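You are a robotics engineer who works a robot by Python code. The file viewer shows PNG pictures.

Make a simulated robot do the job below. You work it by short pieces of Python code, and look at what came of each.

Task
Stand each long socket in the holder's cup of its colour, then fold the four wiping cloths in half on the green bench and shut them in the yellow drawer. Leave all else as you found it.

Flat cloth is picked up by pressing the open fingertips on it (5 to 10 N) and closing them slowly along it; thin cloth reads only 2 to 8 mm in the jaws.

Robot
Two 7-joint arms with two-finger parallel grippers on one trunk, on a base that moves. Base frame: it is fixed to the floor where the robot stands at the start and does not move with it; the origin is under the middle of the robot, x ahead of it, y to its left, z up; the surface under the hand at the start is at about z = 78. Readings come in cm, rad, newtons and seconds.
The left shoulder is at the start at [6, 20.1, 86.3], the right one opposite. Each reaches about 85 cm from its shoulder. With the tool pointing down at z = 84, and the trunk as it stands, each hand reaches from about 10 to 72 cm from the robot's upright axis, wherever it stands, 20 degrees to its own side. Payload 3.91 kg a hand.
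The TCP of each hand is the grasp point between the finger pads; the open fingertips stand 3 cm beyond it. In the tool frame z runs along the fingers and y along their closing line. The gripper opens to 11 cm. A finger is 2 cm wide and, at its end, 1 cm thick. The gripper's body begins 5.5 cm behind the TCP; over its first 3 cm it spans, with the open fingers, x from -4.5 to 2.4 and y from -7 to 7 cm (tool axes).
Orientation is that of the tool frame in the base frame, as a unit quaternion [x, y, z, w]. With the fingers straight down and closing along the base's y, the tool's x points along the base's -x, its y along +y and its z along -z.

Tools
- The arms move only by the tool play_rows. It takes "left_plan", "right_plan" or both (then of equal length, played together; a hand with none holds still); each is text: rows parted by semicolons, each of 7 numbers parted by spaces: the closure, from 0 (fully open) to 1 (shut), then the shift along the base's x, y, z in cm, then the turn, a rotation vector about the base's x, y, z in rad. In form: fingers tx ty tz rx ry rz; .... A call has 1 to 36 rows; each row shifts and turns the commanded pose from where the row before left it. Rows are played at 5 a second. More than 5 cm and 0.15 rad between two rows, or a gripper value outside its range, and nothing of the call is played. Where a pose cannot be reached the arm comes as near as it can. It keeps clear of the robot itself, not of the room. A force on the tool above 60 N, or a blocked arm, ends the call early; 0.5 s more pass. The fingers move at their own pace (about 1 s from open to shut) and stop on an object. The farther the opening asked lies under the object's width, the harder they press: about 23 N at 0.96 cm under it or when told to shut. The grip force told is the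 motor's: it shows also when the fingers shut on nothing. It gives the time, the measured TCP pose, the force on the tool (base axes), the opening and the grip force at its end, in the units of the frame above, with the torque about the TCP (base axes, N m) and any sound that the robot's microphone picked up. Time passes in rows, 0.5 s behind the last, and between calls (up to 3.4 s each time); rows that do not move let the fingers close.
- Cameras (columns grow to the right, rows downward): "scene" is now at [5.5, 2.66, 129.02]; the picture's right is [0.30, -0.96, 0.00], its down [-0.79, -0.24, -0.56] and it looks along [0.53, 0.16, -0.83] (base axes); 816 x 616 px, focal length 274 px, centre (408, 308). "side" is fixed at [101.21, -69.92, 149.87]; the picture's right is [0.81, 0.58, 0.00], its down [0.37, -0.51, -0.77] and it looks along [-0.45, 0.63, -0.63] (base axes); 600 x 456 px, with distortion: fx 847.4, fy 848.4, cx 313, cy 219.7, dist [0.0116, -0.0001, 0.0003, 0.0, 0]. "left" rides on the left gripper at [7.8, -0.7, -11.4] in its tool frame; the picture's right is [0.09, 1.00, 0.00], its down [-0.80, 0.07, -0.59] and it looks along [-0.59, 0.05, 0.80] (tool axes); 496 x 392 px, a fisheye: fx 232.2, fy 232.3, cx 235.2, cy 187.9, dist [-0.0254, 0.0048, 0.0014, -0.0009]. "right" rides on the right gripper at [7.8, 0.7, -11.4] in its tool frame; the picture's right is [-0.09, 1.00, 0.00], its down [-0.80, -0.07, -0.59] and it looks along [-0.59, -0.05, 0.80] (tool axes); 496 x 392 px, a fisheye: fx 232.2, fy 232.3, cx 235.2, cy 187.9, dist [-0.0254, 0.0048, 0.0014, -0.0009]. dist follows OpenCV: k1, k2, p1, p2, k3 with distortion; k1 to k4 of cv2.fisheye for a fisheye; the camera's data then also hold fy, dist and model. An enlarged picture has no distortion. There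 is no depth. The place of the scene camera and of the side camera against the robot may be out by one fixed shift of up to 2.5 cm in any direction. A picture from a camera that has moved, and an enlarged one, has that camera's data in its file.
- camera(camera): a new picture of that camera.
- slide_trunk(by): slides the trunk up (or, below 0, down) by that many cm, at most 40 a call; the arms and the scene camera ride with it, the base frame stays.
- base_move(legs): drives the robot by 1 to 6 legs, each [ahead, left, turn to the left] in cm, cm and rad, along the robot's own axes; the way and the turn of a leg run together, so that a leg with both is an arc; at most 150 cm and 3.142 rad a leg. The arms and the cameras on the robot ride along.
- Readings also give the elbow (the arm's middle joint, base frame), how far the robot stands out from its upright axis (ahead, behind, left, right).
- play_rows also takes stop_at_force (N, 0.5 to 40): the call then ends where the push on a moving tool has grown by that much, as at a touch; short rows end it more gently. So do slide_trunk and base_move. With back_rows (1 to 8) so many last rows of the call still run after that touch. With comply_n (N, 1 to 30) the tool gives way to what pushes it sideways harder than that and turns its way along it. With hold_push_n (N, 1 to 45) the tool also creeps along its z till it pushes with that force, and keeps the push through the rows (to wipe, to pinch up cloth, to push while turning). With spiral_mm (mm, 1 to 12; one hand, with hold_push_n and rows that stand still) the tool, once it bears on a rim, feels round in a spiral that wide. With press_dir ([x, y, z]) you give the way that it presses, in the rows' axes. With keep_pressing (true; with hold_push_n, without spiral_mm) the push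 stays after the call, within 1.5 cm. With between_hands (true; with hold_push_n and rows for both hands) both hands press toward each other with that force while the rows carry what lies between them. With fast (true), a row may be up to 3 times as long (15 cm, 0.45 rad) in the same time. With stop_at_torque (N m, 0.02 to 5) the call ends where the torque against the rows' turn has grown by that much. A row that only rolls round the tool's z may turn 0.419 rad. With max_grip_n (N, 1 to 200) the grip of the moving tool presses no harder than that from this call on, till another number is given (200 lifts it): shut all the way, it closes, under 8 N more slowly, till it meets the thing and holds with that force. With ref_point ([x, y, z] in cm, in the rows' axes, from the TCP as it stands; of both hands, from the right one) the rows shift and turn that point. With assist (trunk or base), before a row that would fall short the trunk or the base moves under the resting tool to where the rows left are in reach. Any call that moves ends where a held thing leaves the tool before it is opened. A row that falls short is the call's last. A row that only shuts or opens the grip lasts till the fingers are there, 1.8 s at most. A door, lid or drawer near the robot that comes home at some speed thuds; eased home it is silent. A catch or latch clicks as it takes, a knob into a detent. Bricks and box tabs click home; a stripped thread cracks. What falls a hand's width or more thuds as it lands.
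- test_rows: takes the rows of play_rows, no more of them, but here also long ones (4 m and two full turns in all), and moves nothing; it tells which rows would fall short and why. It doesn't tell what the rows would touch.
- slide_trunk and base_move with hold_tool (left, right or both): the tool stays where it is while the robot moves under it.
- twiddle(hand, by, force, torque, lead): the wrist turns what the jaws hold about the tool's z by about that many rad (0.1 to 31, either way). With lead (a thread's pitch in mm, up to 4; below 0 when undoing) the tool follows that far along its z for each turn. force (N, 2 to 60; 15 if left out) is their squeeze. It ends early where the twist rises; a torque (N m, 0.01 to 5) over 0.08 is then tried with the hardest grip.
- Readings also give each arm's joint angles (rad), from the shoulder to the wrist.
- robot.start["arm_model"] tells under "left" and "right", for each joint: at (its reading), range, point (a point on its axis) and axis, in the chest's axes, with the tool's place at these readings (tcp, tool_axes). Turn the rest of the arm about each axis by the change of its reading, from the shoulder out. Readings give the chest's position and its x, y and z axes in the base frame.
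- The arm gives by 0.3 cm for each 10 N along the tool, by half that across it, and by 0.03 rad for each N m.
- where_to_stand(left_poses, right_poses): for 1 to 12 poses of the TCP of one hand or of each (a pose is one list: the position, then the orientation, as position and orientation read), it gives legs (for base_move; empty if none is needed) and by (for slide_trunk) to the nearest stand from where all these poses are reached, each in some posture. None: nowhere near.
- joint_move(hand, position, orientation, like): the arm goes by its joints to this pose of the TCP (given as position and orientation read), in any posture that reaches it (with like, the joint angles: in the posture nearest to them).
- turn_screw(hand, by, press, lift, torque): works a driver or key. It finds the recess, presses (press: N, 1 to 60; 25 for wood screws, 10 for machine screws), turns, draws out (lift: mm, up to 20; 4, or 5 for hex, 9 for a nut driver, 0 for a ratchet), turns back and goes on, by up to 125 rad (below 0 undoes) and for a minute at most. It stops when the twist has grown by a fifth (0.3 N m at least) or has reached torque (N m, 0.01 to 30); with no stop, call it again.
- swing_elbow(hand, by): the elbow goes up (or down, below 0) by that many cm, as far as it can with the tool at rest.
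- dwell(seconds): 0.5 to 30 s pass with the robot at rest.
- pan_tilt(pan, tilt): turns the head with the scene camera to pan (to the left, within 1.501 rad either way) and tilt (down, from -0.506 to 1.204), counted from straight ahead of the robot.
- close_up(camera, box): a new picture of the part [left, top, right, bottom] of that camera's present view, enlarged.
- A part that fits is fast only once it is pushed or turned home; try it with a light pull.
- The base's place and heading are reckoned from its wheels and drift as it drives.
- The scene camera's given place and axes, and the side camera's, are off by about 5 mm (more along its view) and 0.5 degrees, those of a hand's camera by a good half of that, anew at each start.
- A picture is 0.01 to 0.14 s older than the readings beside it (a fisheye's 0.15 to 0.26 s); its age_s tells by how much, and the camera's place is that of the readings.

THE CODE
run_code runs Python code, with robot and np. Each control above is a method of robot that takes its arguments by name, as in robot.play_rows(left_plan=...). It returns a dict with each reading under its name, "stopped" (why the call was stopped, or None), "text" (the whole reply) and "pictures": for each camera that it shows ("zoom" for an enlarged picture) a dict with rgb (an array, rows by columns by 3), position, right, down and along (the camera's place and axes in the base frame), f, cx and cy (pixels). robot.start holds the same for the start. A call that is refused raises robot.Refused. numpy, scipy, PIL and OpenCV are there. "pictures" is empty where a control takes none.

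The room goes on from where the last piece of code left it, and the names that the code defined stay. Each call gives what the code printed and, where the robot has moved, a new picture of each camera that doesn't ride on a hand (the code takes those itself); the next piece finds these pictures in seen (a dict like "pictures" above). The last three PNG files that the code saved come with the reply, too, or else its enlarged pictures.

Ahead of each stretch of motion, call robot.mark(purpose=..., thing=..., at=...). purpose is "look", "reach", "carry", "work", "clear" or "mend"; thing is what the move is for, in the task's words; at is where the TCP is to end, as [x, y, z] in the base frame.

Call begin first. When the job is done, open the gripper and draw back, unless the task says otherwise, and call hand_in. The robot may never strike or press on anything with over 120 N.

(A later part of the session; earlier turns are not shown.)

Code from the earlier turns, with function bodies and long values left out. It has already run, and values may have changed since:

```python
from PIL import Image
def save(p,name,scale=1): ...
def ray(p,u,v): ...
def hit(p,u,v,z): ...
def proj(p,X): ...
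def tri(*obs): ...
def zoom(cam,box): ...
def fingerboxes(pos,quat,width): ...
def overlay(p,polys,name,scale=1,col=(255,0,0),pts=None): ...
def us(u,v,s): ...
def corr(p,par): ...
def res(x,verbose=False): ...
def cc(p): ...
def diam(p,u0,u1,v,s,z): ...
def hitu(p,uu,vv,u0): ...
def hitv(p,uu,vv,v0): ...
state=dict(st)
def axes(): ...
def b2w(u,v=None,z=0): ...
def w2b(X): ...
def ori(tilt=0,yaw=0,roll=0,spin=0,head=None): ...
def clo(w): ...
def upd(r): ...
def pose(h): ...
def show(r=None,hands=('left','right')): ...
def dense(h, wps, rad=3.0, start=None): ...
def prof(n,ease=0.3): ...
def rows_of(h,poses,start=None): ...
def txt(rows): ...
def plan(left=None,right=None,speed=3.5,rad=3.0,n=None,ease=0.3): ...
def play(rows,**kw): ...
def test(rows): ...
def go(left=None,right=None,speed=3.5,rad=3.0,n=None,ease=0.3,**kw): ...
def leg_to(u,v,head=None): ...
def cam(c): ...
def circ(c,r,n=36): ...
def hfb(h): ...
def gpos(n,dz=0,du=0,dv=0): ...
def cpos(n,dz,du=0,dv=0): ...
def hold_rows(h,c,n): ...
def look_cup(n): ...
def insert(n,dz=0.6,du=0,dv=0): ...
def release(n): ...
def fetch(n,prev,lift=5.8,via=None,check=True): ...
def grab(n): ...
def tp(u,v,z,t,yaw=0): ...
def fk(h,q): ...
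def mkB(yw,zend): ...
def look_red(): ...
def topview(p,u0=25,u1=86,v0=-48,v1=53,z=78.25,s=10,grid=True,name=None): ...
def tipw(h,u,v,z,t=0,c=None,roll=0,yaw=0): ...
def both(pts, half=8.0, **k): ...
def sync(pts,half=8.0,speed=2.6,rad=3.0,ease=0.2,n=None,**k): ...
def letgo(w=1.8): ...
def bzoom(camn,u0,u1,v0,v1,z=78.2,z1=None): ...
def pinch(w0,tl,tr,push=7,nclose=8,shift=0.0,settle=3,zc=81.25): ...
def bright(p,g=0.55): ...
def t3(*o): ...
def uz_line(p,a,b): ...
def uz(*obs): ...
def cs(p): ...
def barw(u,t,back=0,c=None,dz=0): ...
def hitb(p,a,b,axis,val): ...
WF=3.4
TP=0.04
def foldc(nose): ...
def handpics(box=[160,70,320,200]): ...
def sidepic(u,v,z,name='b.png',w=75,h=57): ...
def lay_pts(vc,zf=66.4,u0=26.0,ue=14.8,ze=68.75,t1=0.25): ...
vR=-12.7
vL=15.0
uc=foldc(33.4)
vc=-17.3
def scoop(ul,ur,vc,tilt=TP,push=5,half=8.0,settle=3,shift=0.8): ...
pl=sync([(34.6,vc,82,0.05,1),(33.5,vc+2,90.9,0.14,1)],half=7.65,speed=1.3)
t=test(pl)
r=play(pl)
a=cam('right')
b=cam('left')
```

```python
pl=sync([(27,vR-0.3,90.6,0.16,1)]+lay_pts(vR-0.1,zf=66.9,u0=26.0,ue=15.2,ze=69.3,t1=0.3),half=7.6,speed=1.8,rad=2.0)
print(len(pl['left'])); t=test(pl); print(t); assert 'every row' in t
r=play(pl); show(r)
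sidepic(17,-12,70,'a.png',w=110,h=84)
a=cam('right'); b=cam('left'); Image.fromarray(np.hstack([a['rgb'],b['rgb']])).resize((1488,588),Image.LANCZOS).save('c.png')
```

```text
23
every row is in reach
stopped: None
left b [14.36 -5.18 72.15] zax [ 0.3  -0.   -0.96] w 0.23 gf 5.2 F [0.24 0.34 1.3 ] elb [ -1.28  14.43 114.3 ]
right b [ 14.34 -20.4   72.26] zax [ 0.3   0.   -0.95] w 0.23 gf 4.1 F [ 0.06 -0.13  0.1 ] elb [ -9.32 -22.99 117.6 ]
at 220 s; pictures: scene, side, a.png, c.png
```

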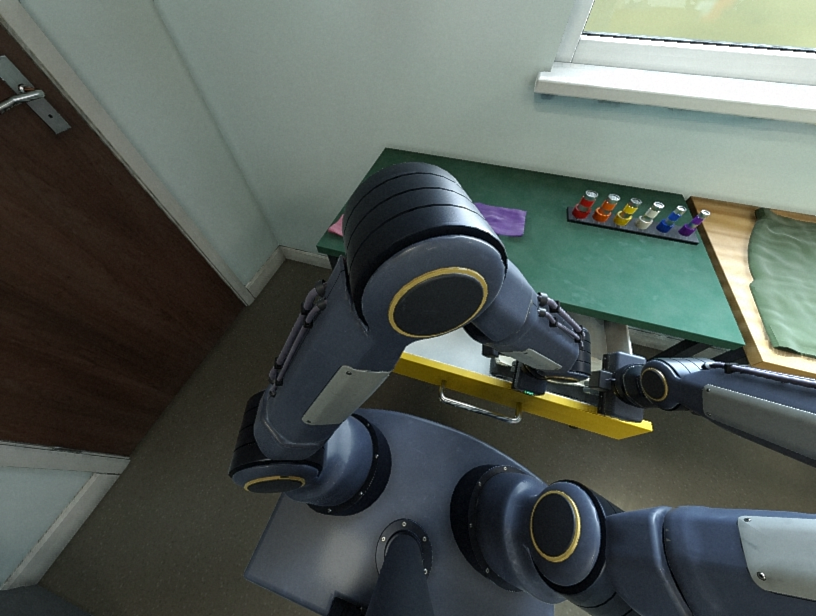

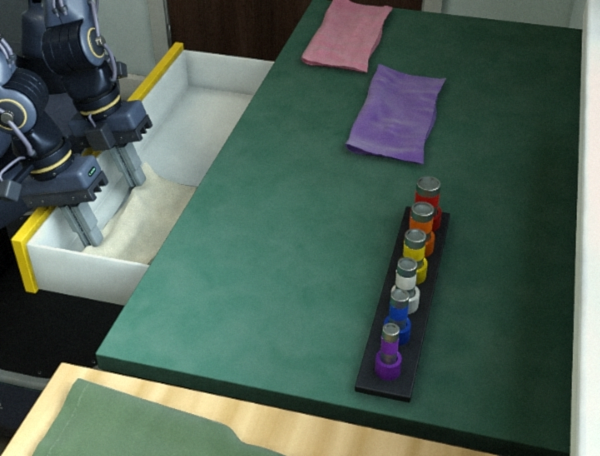

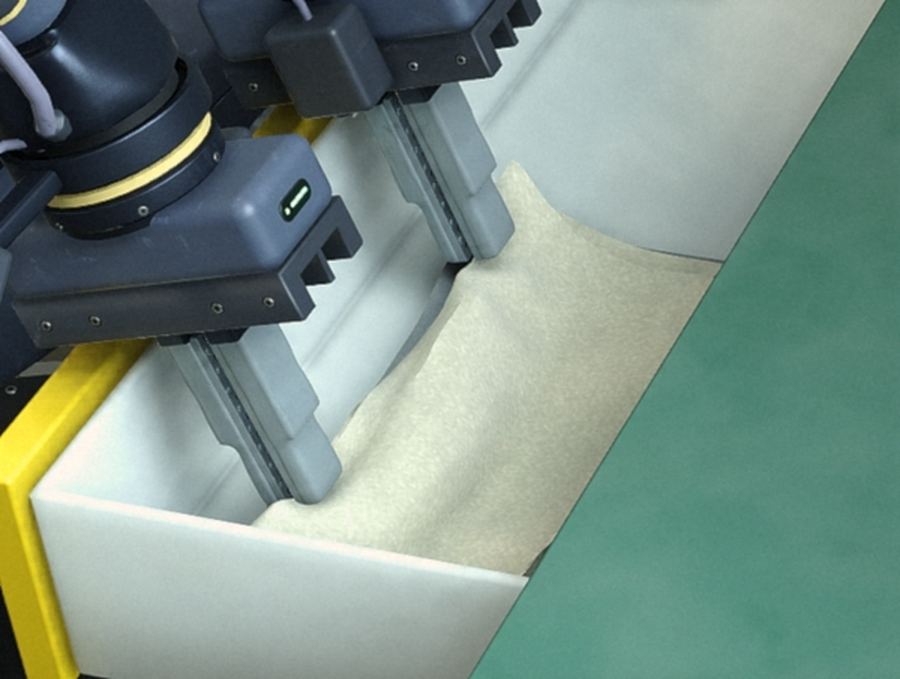

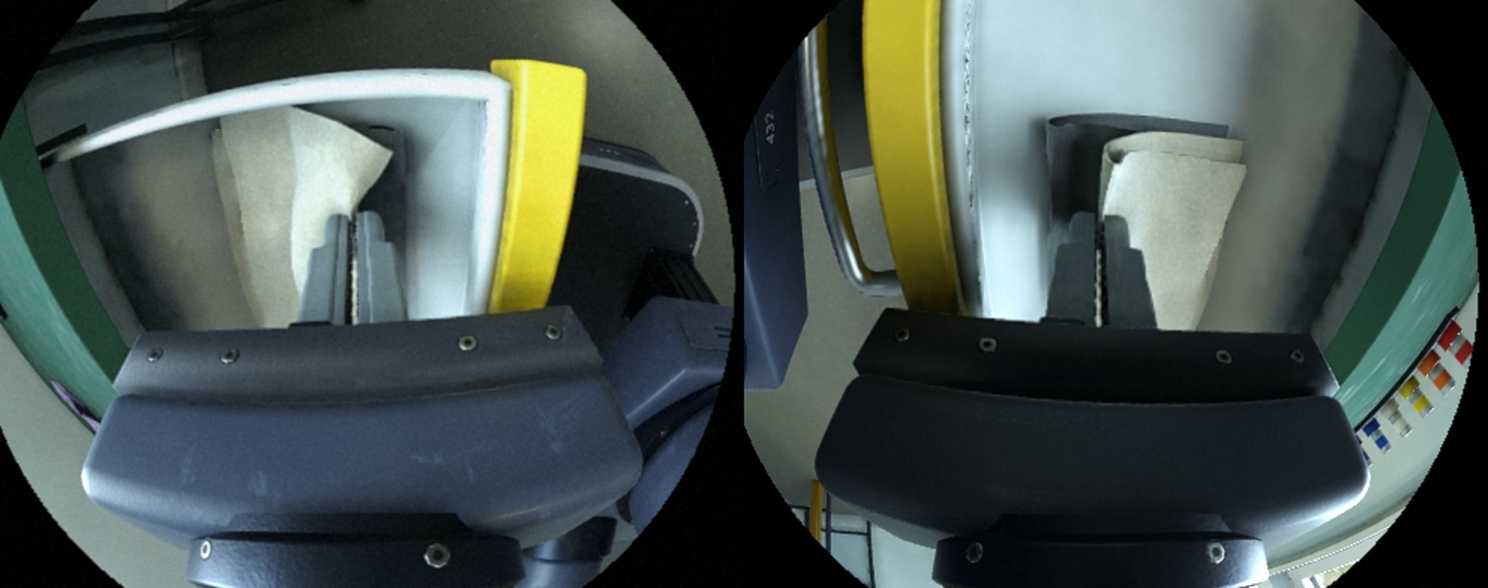

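```python
robot.mark(purpose='clear',thing='cream wiping cloth',at=list(b2w(14.3,-20.4,78.2)))
letgo(2.0)
r=upd(robot.slide_trunk(by=6)); show(r)
uc=foldc(47.05); vc=11.4
pts=[(19,vR+3,83,0.25,clo(2.4)),(38,vc-1,85,0.1,clo(WF)),(uc,vc,83,0.06,None),(uc,vc,80.5,0.05,None)]
pl=sync(pts,half=7.9,speed=3.3,rad=3,ease=0.25); t=test(pl); print(t); assert 'every row' in t
robot.mark(purpose='reach',thing='purple wiping cloth',at=list(b2w(uc,vc-7.9,83.5)))
r=play(pl); show(r); print(state['right_joint angles'],state['chest position'])
ha,hb=handpics(); sidepic(17,-12,70,'b.png',w=110,h=84)
save(bzoom('scene',8,30,-30,5,z=66,z1=75),'c.png',1.2)
```

```text
stopped: None
left b [14.39 -5.19 78.13] zax [ 0.3  -0.   -0.96] w 2.02 gf 0.0 F [0.4  0.49 1.4 ] elb [ -1.53  14.32 120.3 ]
right b [ 14.33 -20.38  78.2 ] zax [ 0.3   0.   -0.96] w 2.02 gf 0.1 F [-0.04 -0.09  0.1 ] elb [ -9.22 -23.03 123.6 ]
every row is in reach
stopped: None
left b [47.53 19.33 83.49] zax [ 0.06 -0.   -1.  ] w 3.33 gf 0.1 F [-0.06  0.13  0.5 ] elb [ 16.39  27.96 108.8 ]
right b [47.56  3.57 83.57] zax [ 0.05 -0.   -1.  ] w 3.23 gf 0.1 F [-0.09  0.04 -0.1 ] elb [ 17.23  -7.85 107.  ]
[-0.255, 1.185, 0.127, 0.599, -0.476, 1.433, -1.19] [-20.77, 2.23, 92.3]
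at 227 s; pictures: scene, side, a.png, b.png, c.png
```

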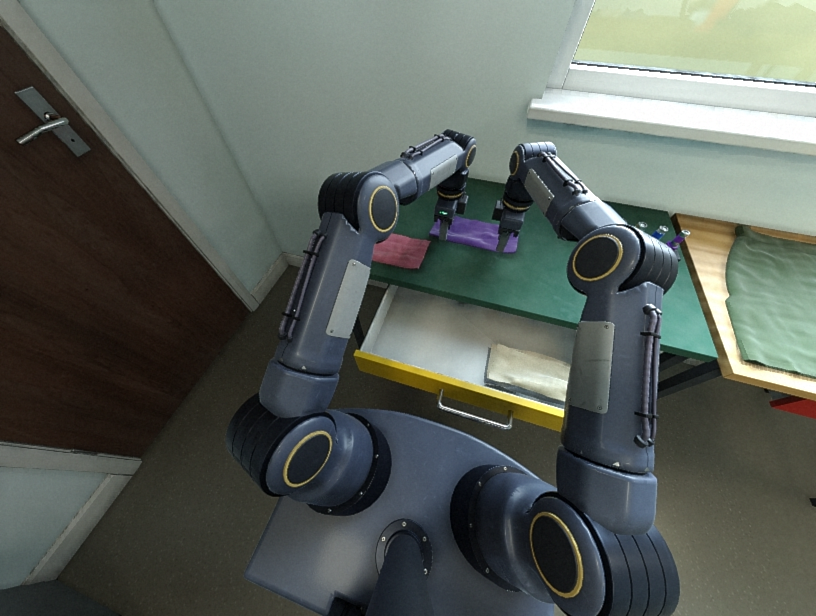

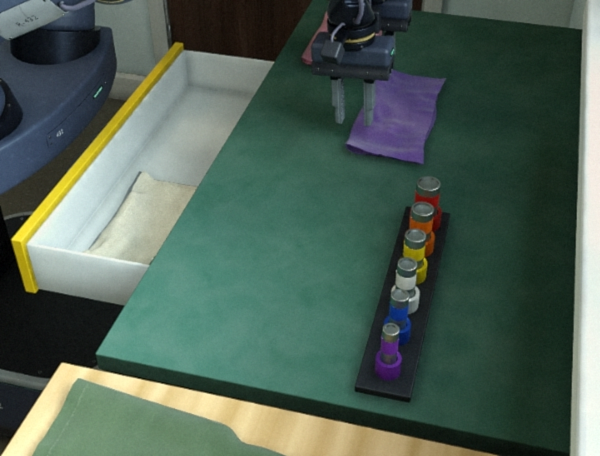

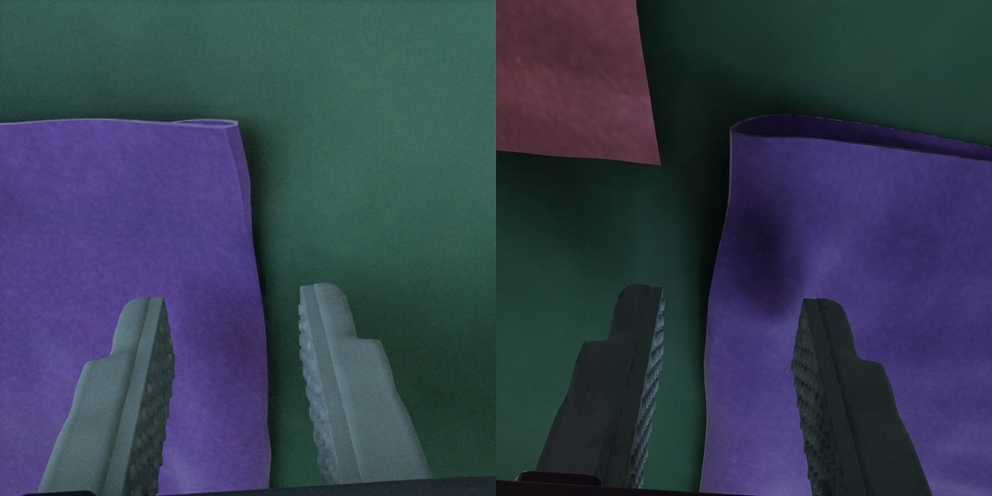

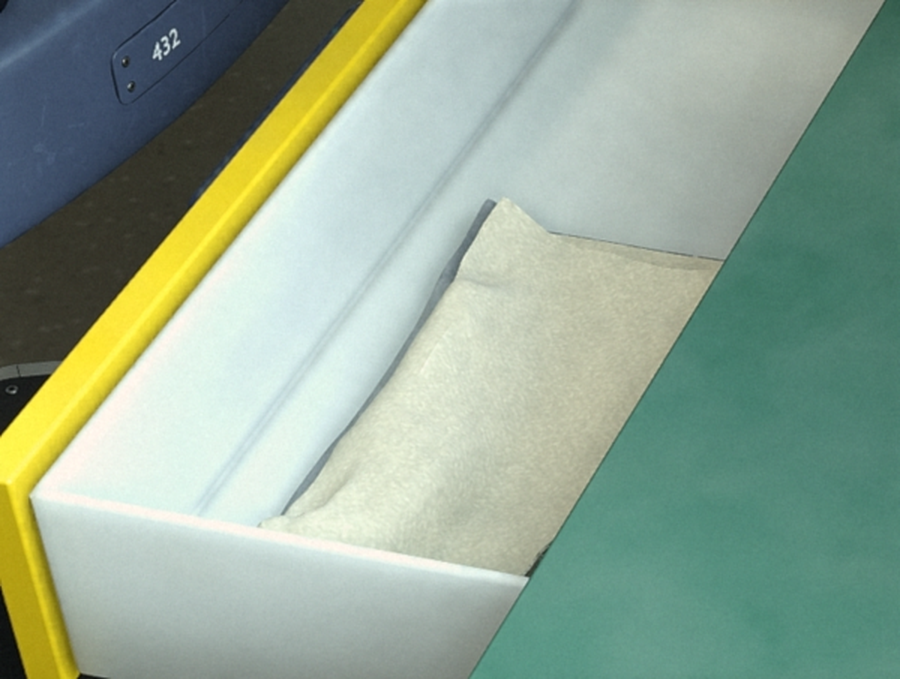

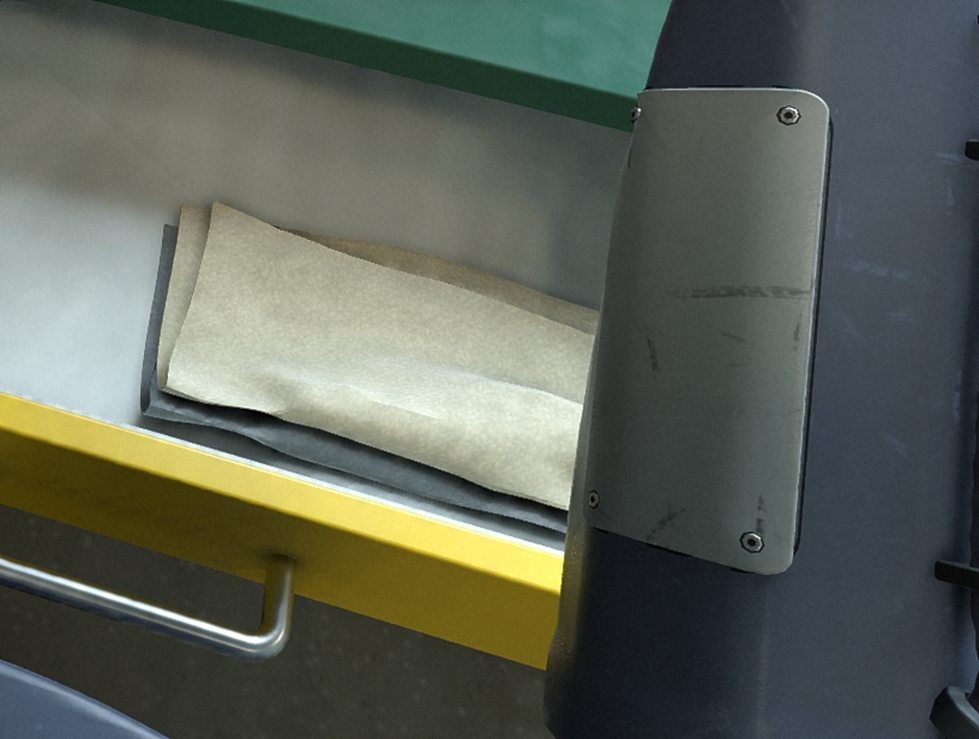

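```python
def scoop(ul,ur,vc,tilt=TP,push=5,half=8.0,settle=3):
    rows={}
    for h,u,v in(('left',ul,vc+half),('right',ur,vc-half)):
        P,Rt,_=tipw(h,u,v,78.32,tilt); p,R=pose(h); d=P-p; rv=(Rt*R.inv()).as_rotvec()
        rr=[[clo(WF),*(d*k),*(rv*k)] for k in(0.4,0.35,0.25)]+[[clo(WF),0,0,0,0,0,0]]*settle
        ws=[2.98,2.56,2.14,1.72,1.3,0,0,0,0]; sh=[0.02,0.17,0.21,0.21,0.21,0.25,0.3,0.1,0]
        inw=axes()[1]*(-1 if h=='left' else 1)*0.12
        rr+=[[clo(w),*((axes()[0]+inw)*s),0,0,0] for w,s in zip(ws,sh)]+[[1,0,0,0,0,0,0]]
        rows[h]=rr
    t=test(rows); assert 'every row' in t,t
    r=play(rows,hold_push_n=push); show(r); return r
robot.mark(purpose='reach',thing='purple wiping cloth',at=list(b2w(uc+1.4,vc-7.8,81.2)))
r=scoop(uc,uc-0.05,vc,half=7.9)
ha,hb=handpics(); sidepic(52,6,79,'b.png',w=85,h=64)
```

```text
stopped: None
left b [48.9  19.07 81.38] zax [ 0.03 -0.   -1.  ] w 0.68 gf 15.3 F [-4.15  0.64  7.4 ] elb [ 18.02  26.91 105.5 ]
right b [48.88  3.66 81.14] zax [ 0.03 -0.   -1.  ] w 0.0 gf 18.5 F [-2.93 -0.37  4.2 ] elb [ 18.59  -6.55 103.5 ]
at 231 s; pictures: scene, side, a.png, b.png
```

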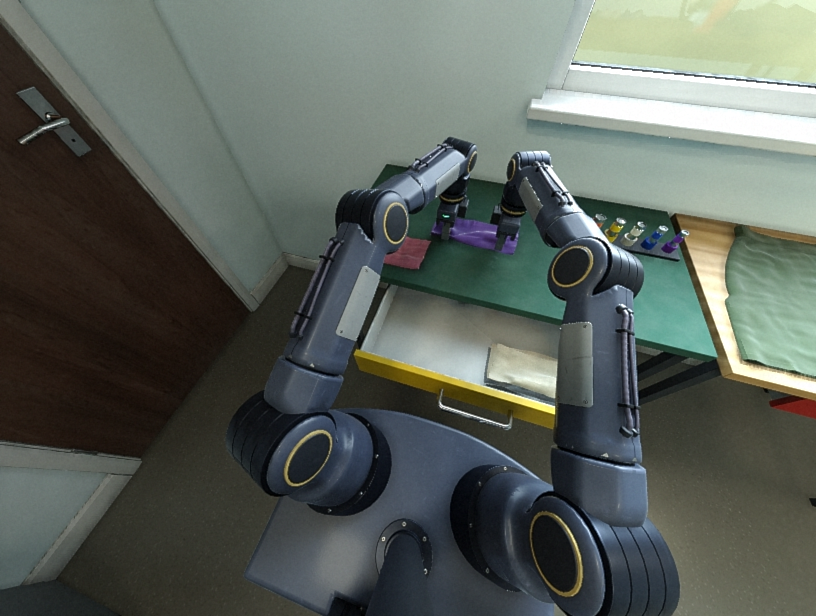

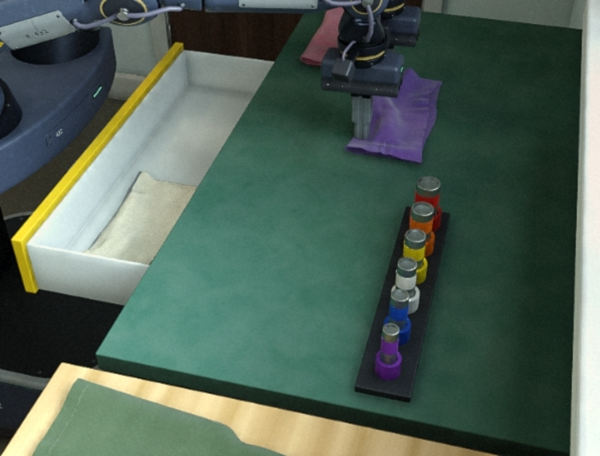

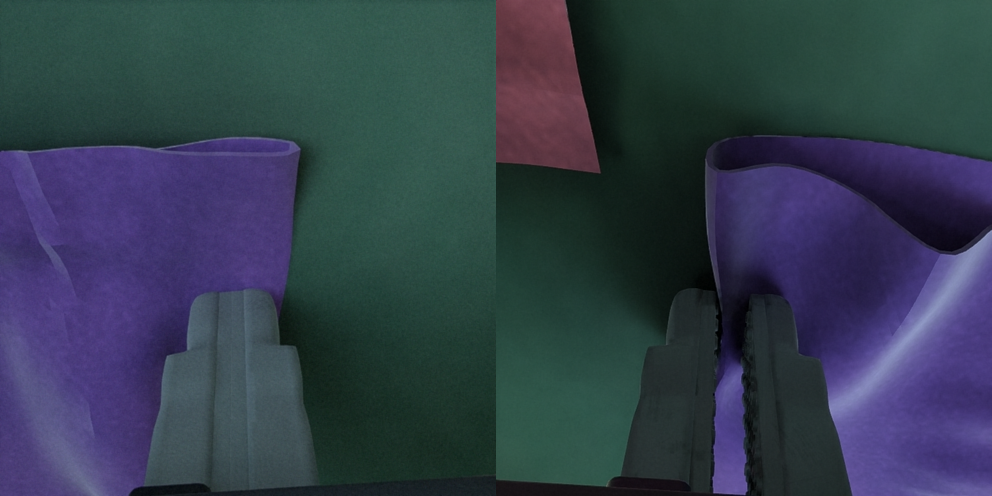

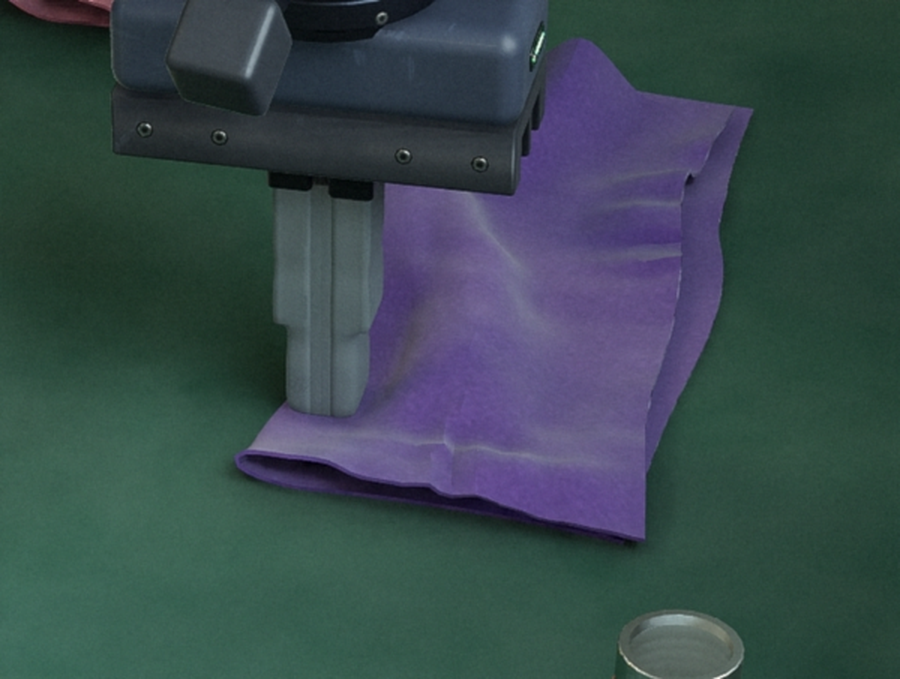

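```python
robot.mark(purpose='mend',thing='purple wiping cloth',at=list(b2w(48.2,3.6,83.3)))
W2=4.3
r=go(right=[tipw('right',48.9,3.65,79.6,0.05,clo(1.5)),tipw('right',48.2,3.6,80.4,0.08,clo(W2))],n=5,rad=0.6); show(r)
ha,hb=handpics(); sidepic(52,6,79,'b.png',w=85,h=64)
```

```text
stopped: None
left b [49.06 19.06 81.3 ] zax [ 0.04  0.   -1.  ] w 0.25 gf 5.5 F [-0.5   0.09  5.1 ] elb [ 18.02  26.91 105.5 ]
right b [48.14  3.56 83.22] zax [ 0.08  0.   -1.  ] w 4.25 gf 0.2 F [ 0.02 -0.22  0.2 ] elb [ 17.33  -7.89 106.8 ]
at 232 s; pictures: scene, side, a.png, b.png
```

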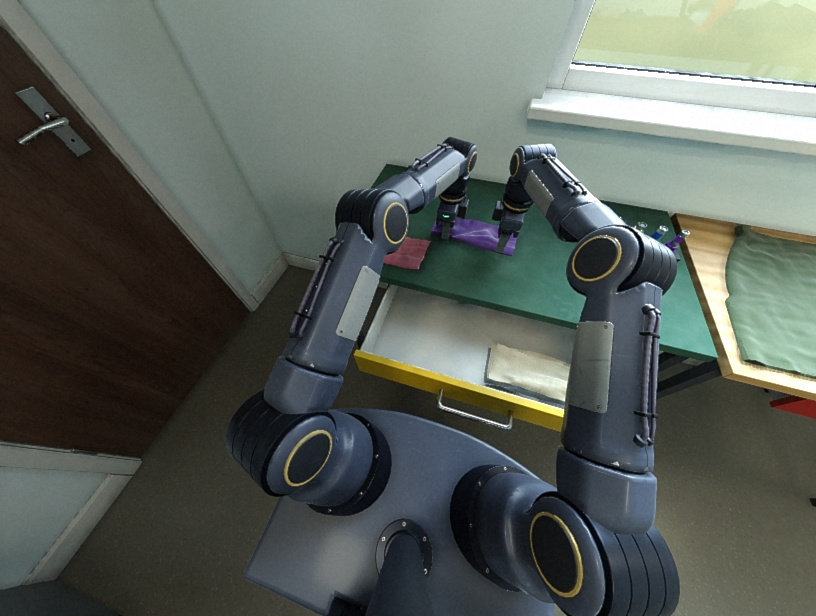

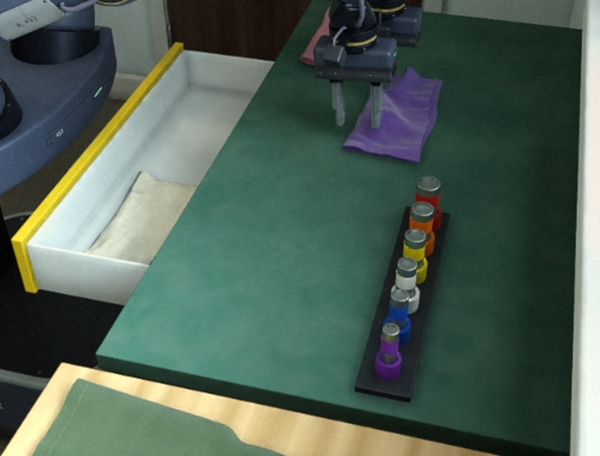

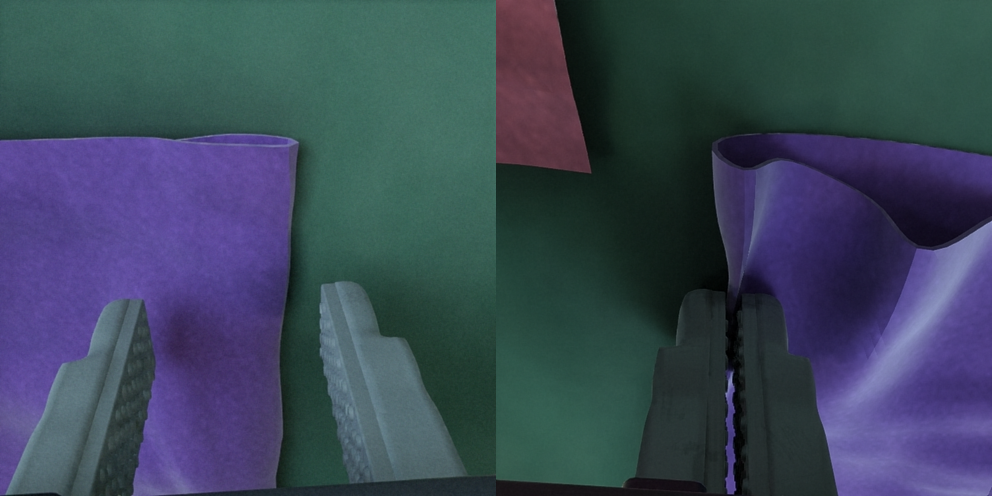

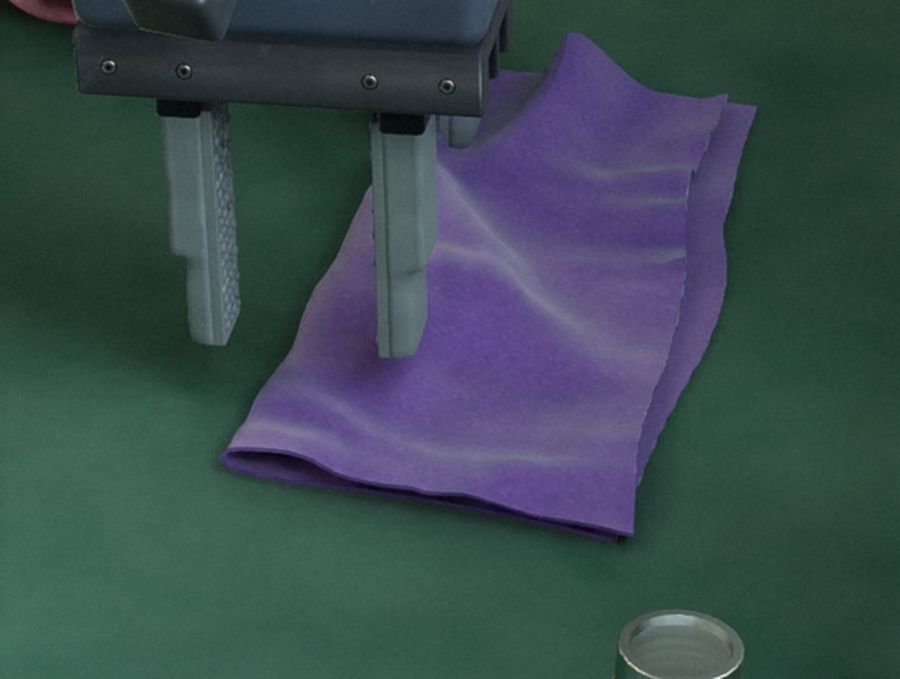

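```python
def scoop2(T,tilt=0.08,push=6.5,w0=4.3,shift=1.3,settle=3):
    rows={}
    for h,(u,v) in T.items():
        P,Rt,_=tipw(h,u,v,78.36,tilt); p,R=pose(h); d=P-p; rv=(Rt*R.inv()).as_rotvec()
        rr=[[clo(w0),*(d*k),*(rv*k)] for k in(0.4,0.35,0.25)]+[[clo(w0),0,0,0,0,0,0]]*settle
        ws=list(np.linspace(w0,1.35,9)[1:])+[0,0,0]; sh=np.array([0.01,0.03,.1,.1,.1,.1,.1,.1,.1,.16,.1])*shift
        inw=axes()[1]*(-1 if h=='left' else 1)*0.1
        rr+=[[clo(w),*((axes()[0]+inw)*s),0,0,0] for w,s in zip(ws,sh)]+[[1,0,0,0,0,0,0]]*2
        rows[h]=rr
    t=test(rows); assert 'every row' in t,t
    r=play(rows,hold_push_n=push); show(r); return r
robot.mark(purpose='mend',thing='purple wiping cloth',at=list(b2w(49.2,3.7,81.2)))
r=scoop2({'right':(48.2,3.6)})
ha,hb=handpics(); sidepic(52,6,79,'b.png',w=85,h=64)
```

```text
stopped: None
left b [49.05 19.07 81.3 ] zax [ 0.04  0.   -1.  ] w 0.25 gf 5.4 F [ 0.09 -0.04  5.  ] elb [ 18.02  26.91 105.4 ]
right b [49.12  3.79 81.08] zax [ 0.08 -0.   -1.  ] w 0.75 gf 3.9 F [-4.7  -0.22  6.7 ] elb [ 18.1  -7.  104.8]
at 236 s; pictures: scene, side, a.png, b.png
```

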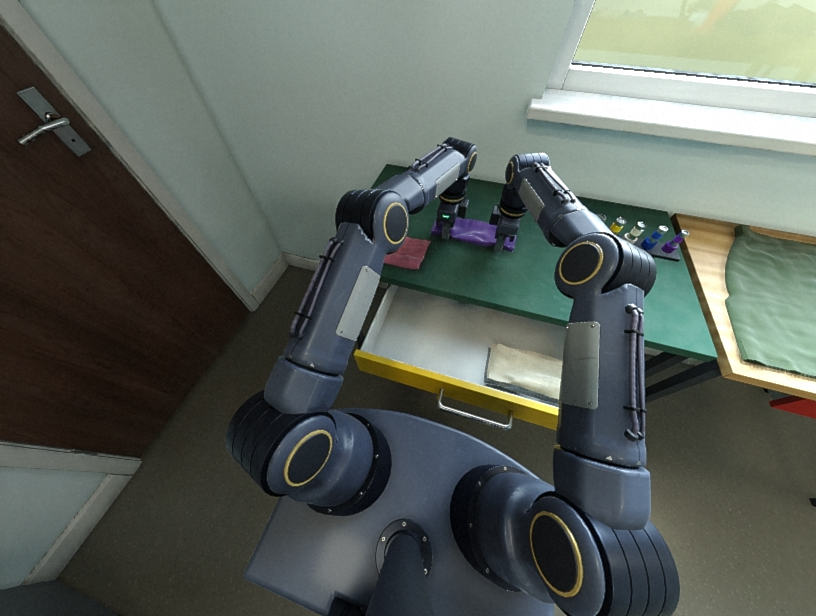

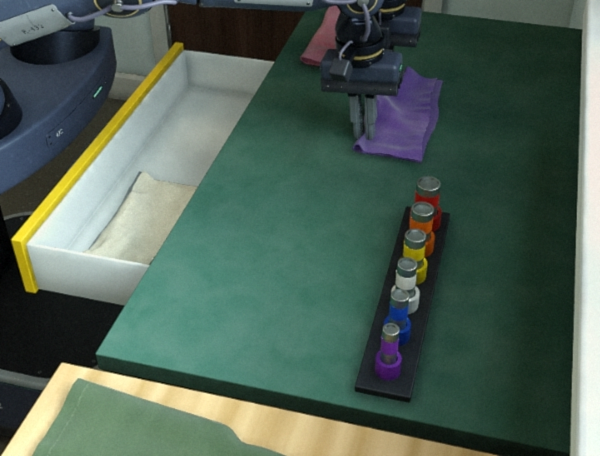

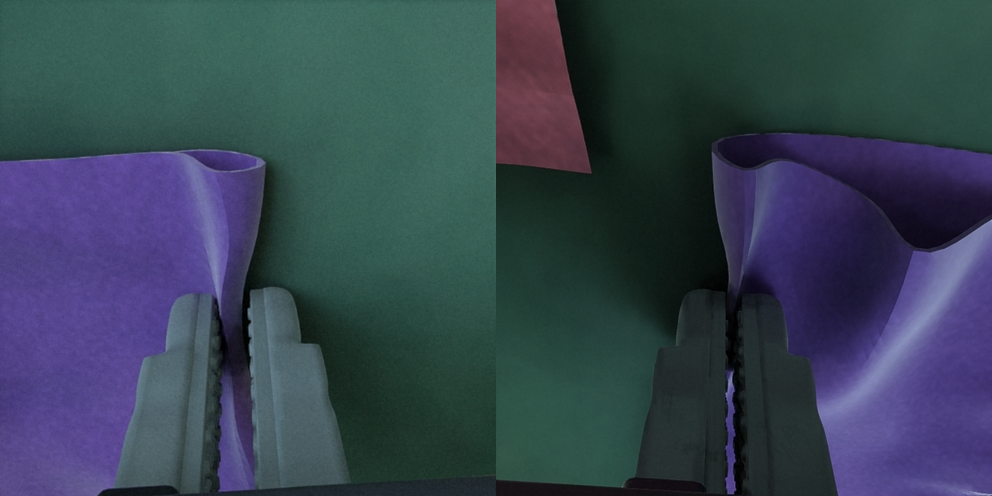

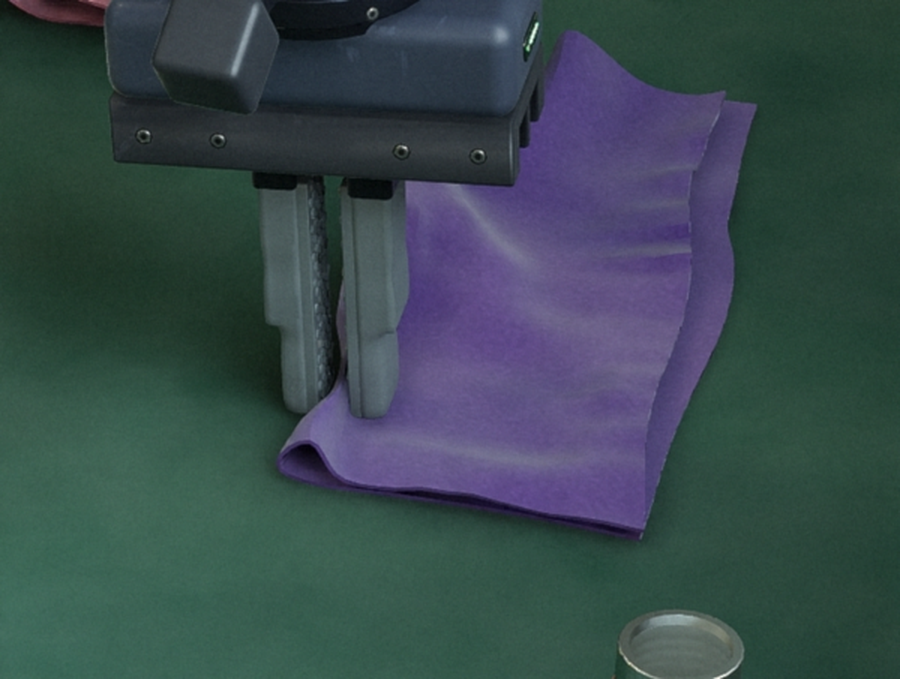

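```python
robot.mark(purpose='carry',thing='purple wiping cloth',at=list(b2w(14,vL-7.6,71.6)))
pl=sync([(48.7,vc,82,0.07,1),(45,vc+1,90.9,0.14,1),(38,vc+2.5,91,0.14,1)],half=7.55,speed=1.6,rad=2.5)
for h in pl: pl[h]=[[1,0,0,0,0,0,0]]*1+pl[h]
t=test(pl); print(t); assert 'every row' in t
r=play(pl); show(r)
sidepic(38,6,84,'a.png',w=95,h=72)
a=cam('right'); b=cam('left'); Image.fromarray(np.hstack([a['rgb'],b['rgb']])).resize((1488,588),Image.LANCZOS).save('c.png')
save(bzoom('scene',35,41,-3,30,z=78,z1=95),'b.png',1.2)
```

```text
every row is in reach
stopped: None
left b [37.6  21.49 93.78] zax [ 0.13  0.   -0.99] w 0.25 gf 4.8 F [0.29 0.21 0.6 ] elb [  5.98  32.64 120.1 ]
right b [37.72  6.31 93.79] zax [ 0.14 -0.   -0.99] w 0.23 gf 22.5 F [-0.13 -0.06 -0.2 ] elb [  8.68 -10.55 118.2 ]
at 241 s; pictures: scene, side, a.png, c.png, b.png
```

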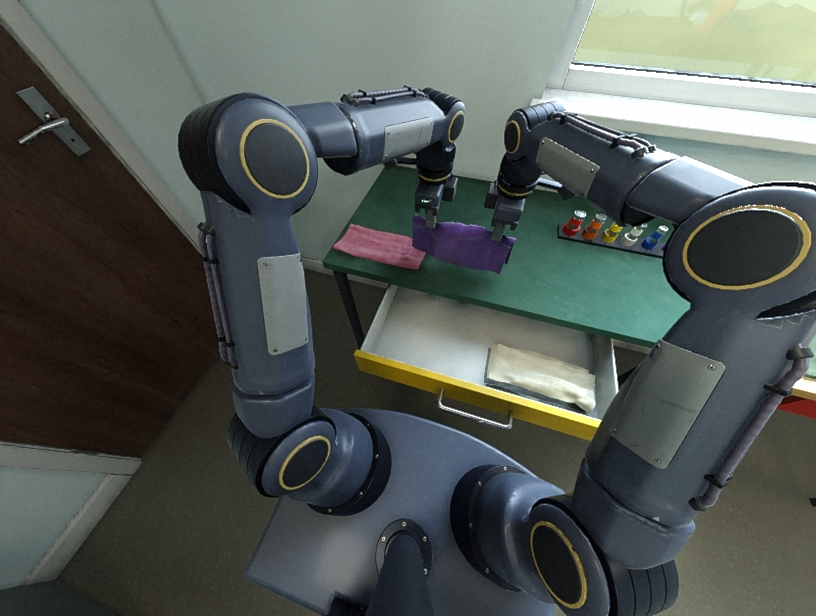

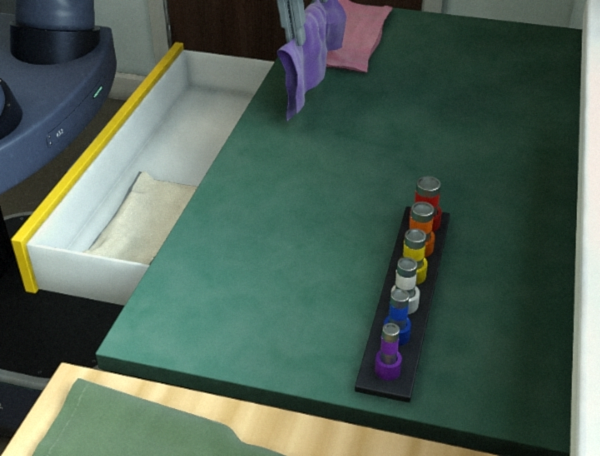

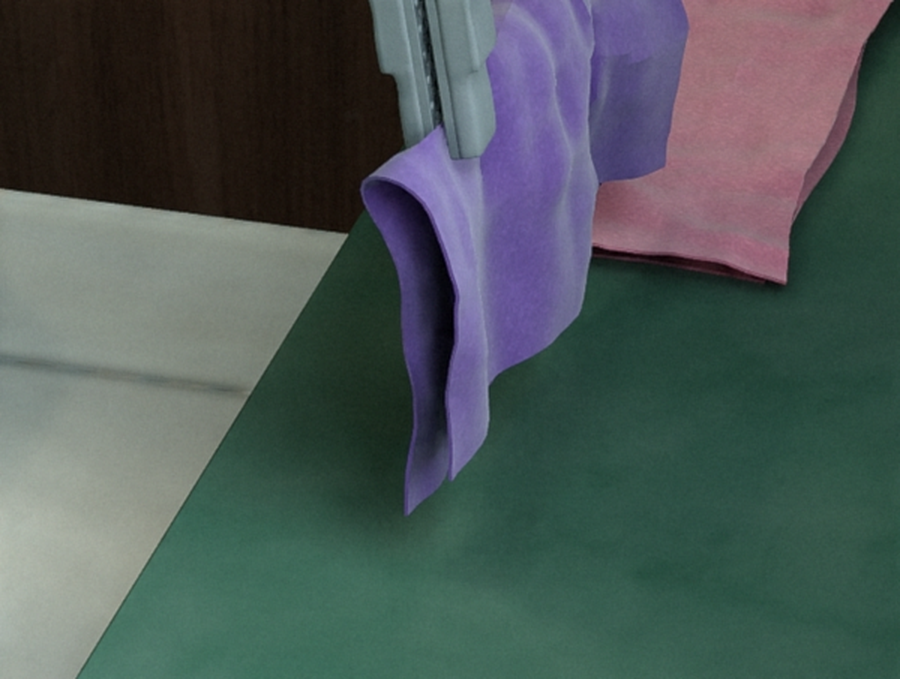

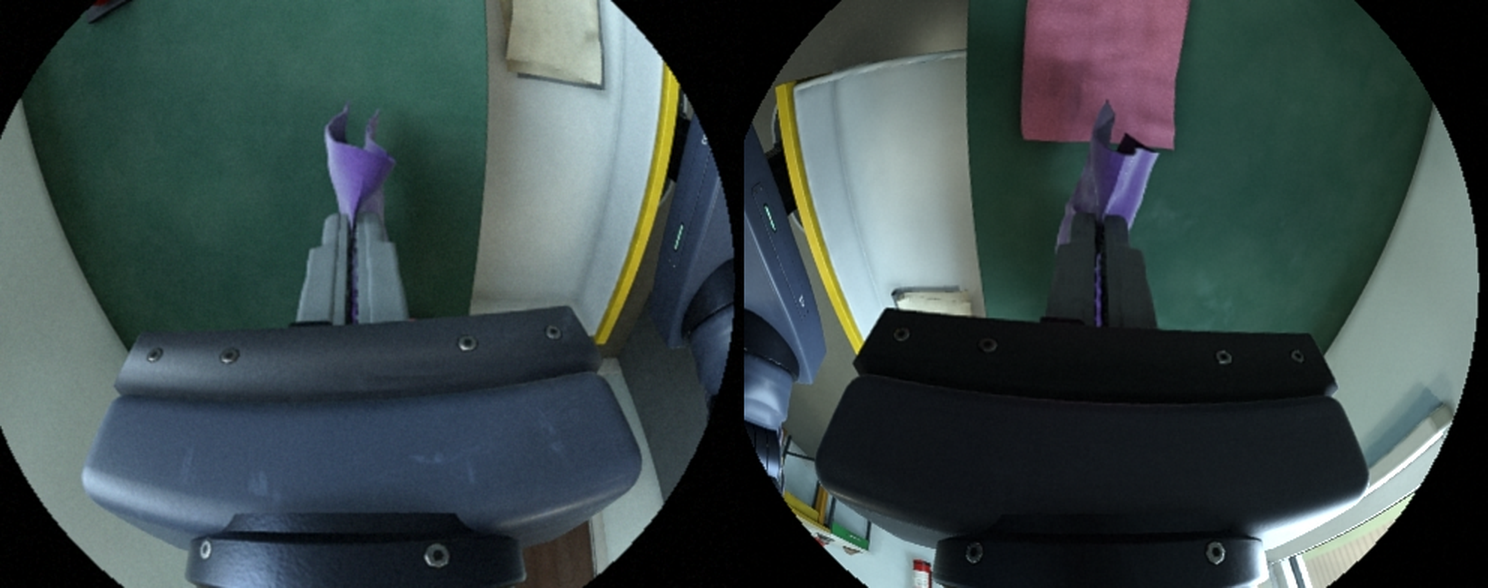

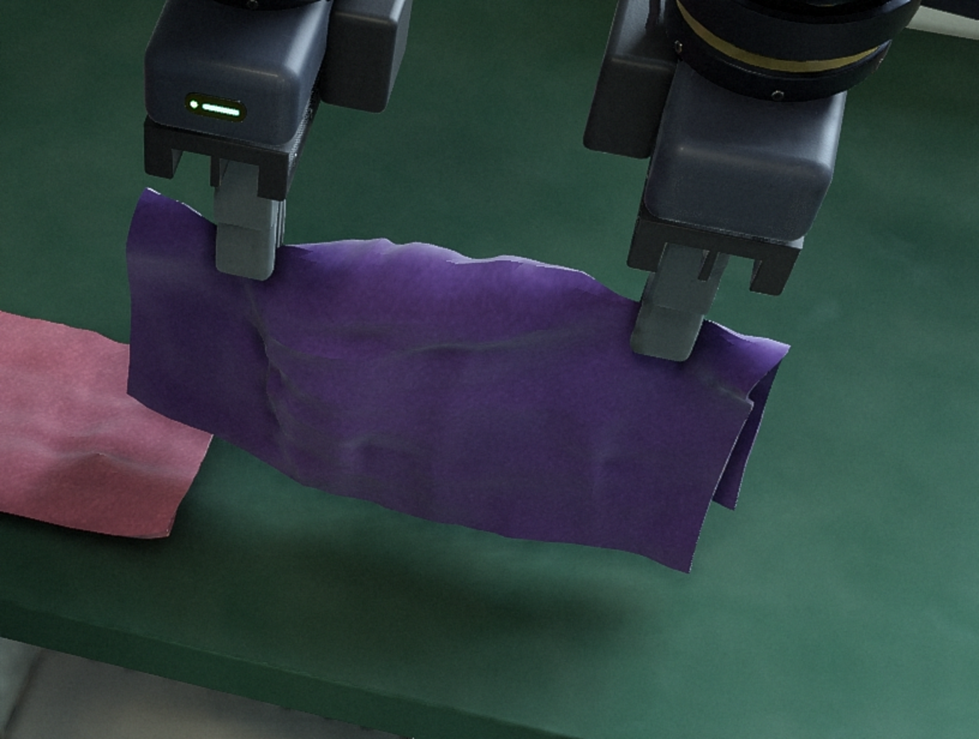

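```python
pl=sync([(27.5,vL,90.6,0.16,1)]+lay_pts(vL,zf=66.6,u0=26.2,ue=14.7,ze=68.8,t1=0.26),half=7.62,speed=2.0,rad=2.0)
print(len(pl['left'])); t=test(pl); print(t); assert 'every row' in t
r=play(pl); show(r)
sidepic(17,15,70,'a.png',w=95,h=72)
a=cam('right'); b=cam('left'); Image.fromarray(np.hstack([a['rgb'],b['rgb']])).resize((1488,588),Image.LANCZOS).save('c.png')
```

```text
24
every row is in reach
stopped: None
left b [13.91 22.56 71.76] zax [ 0.26 -0.   -0.97] w 0.25 gf 5.4 F [0.27 0.43 1.1 ] elb [  0.92  20.65 121.8 ]
right b [13.89  7.36 71.67] zax [ 0.26  0.   -0.97] w 0.23 gf 22.3 F [ 0.02 -0.22  0.1 ] elb [  1.53  -0.49 121.  ]
at 246 s; pictures: scene, side, a.png, c.png
```

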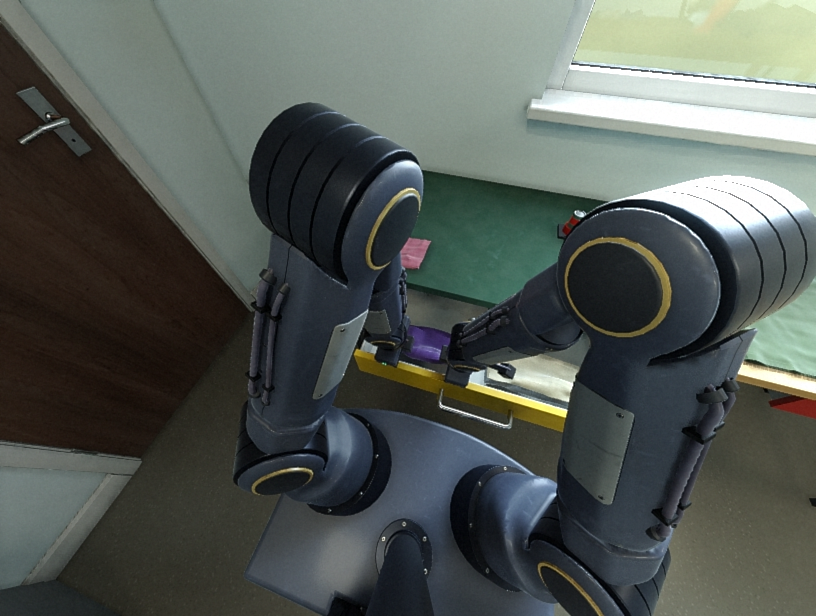

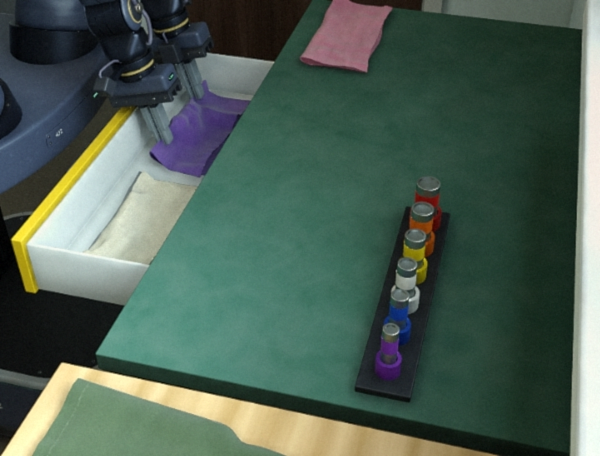

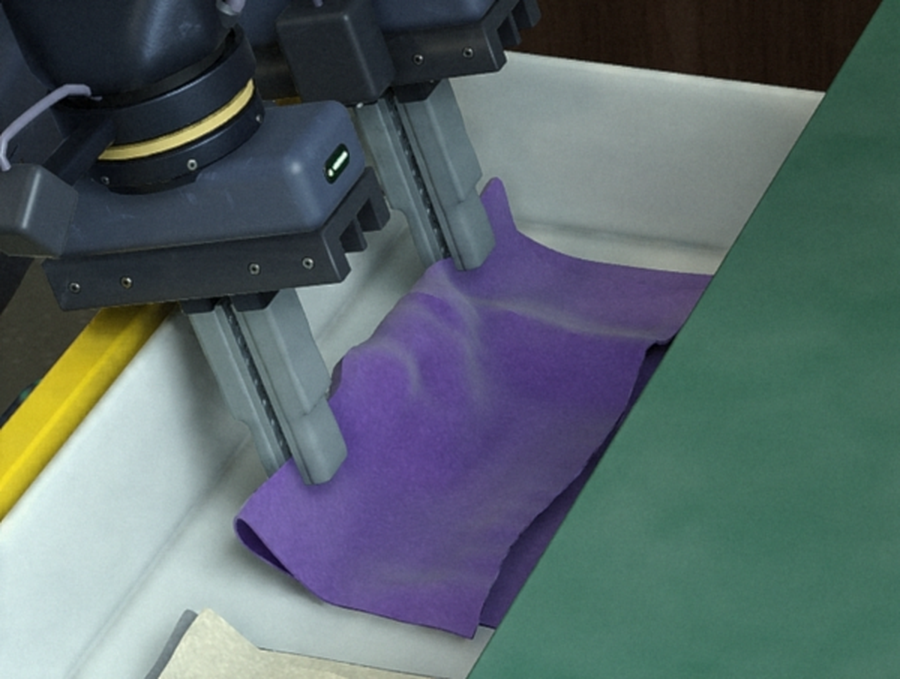

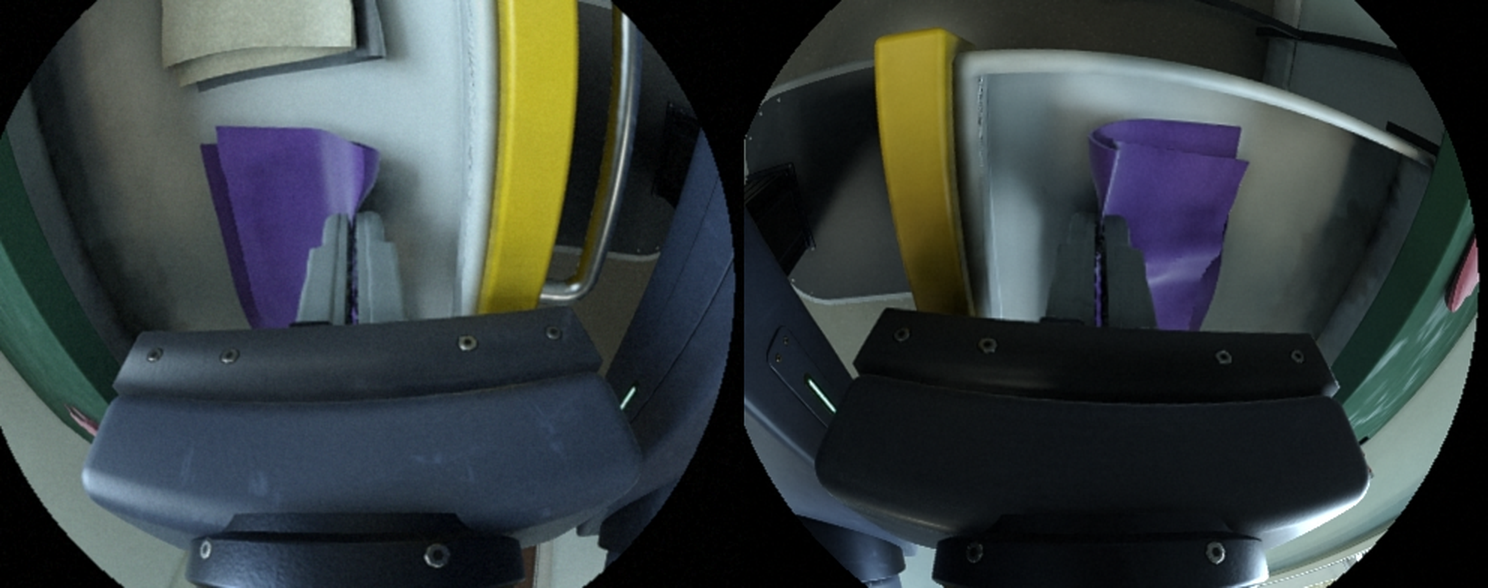

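```python
robot.mark(purpose='clear',thing='purple wiping cloth',at=list(b2w(14,vL-7.6,79)))
letgo(2.0)
uc=33.5-1.1+2.15; vc=35.6
pts=[(14.2,vL,73.5,0.22,clo(2.0)),(18,vL+3,82.5,0.15,clo(3.3)),(uc-1,vc-1,84,0.09,clo(W2)),(uc,vc,80.4,0.08,None)]
pl=sync(pts,half=7.8,speed=3.2,rad=3,ease=0.25); t=test(pl); print(t); assert 'every row' in t
robot.mark(purpose='reach',thing='pink wiping cloth',at=list(b2w(uc,vc-7.8,83.4)))
r=play(pl); show(r)
ha,hb=handpics(); sidepic(17,15,70,'b.png',w=95,h=72)
save(bzoom('scene',8,30,-30,32,z=66,z1=75),'c.png',1.3)
```

```text
every row is in reach
stopped: None
left b [34.32 43.47 83.43] zax [ 0.08  0.   -1.  ] w 4.12 gf 0.0 F [0.17 0.15 0.6 ] elb [  5.11  39.83 118.9 ]
right b [34.31 27.9  83.32] zax [ 0.08  0.   -1.  ] w 4.33 gf 0.1 F [ 0.15 -0.17  0.1 ] elb [ 12.06   4.55 108.8 ]
at 251 s; pictures: scene, side, a.png, b.png, c.png
```

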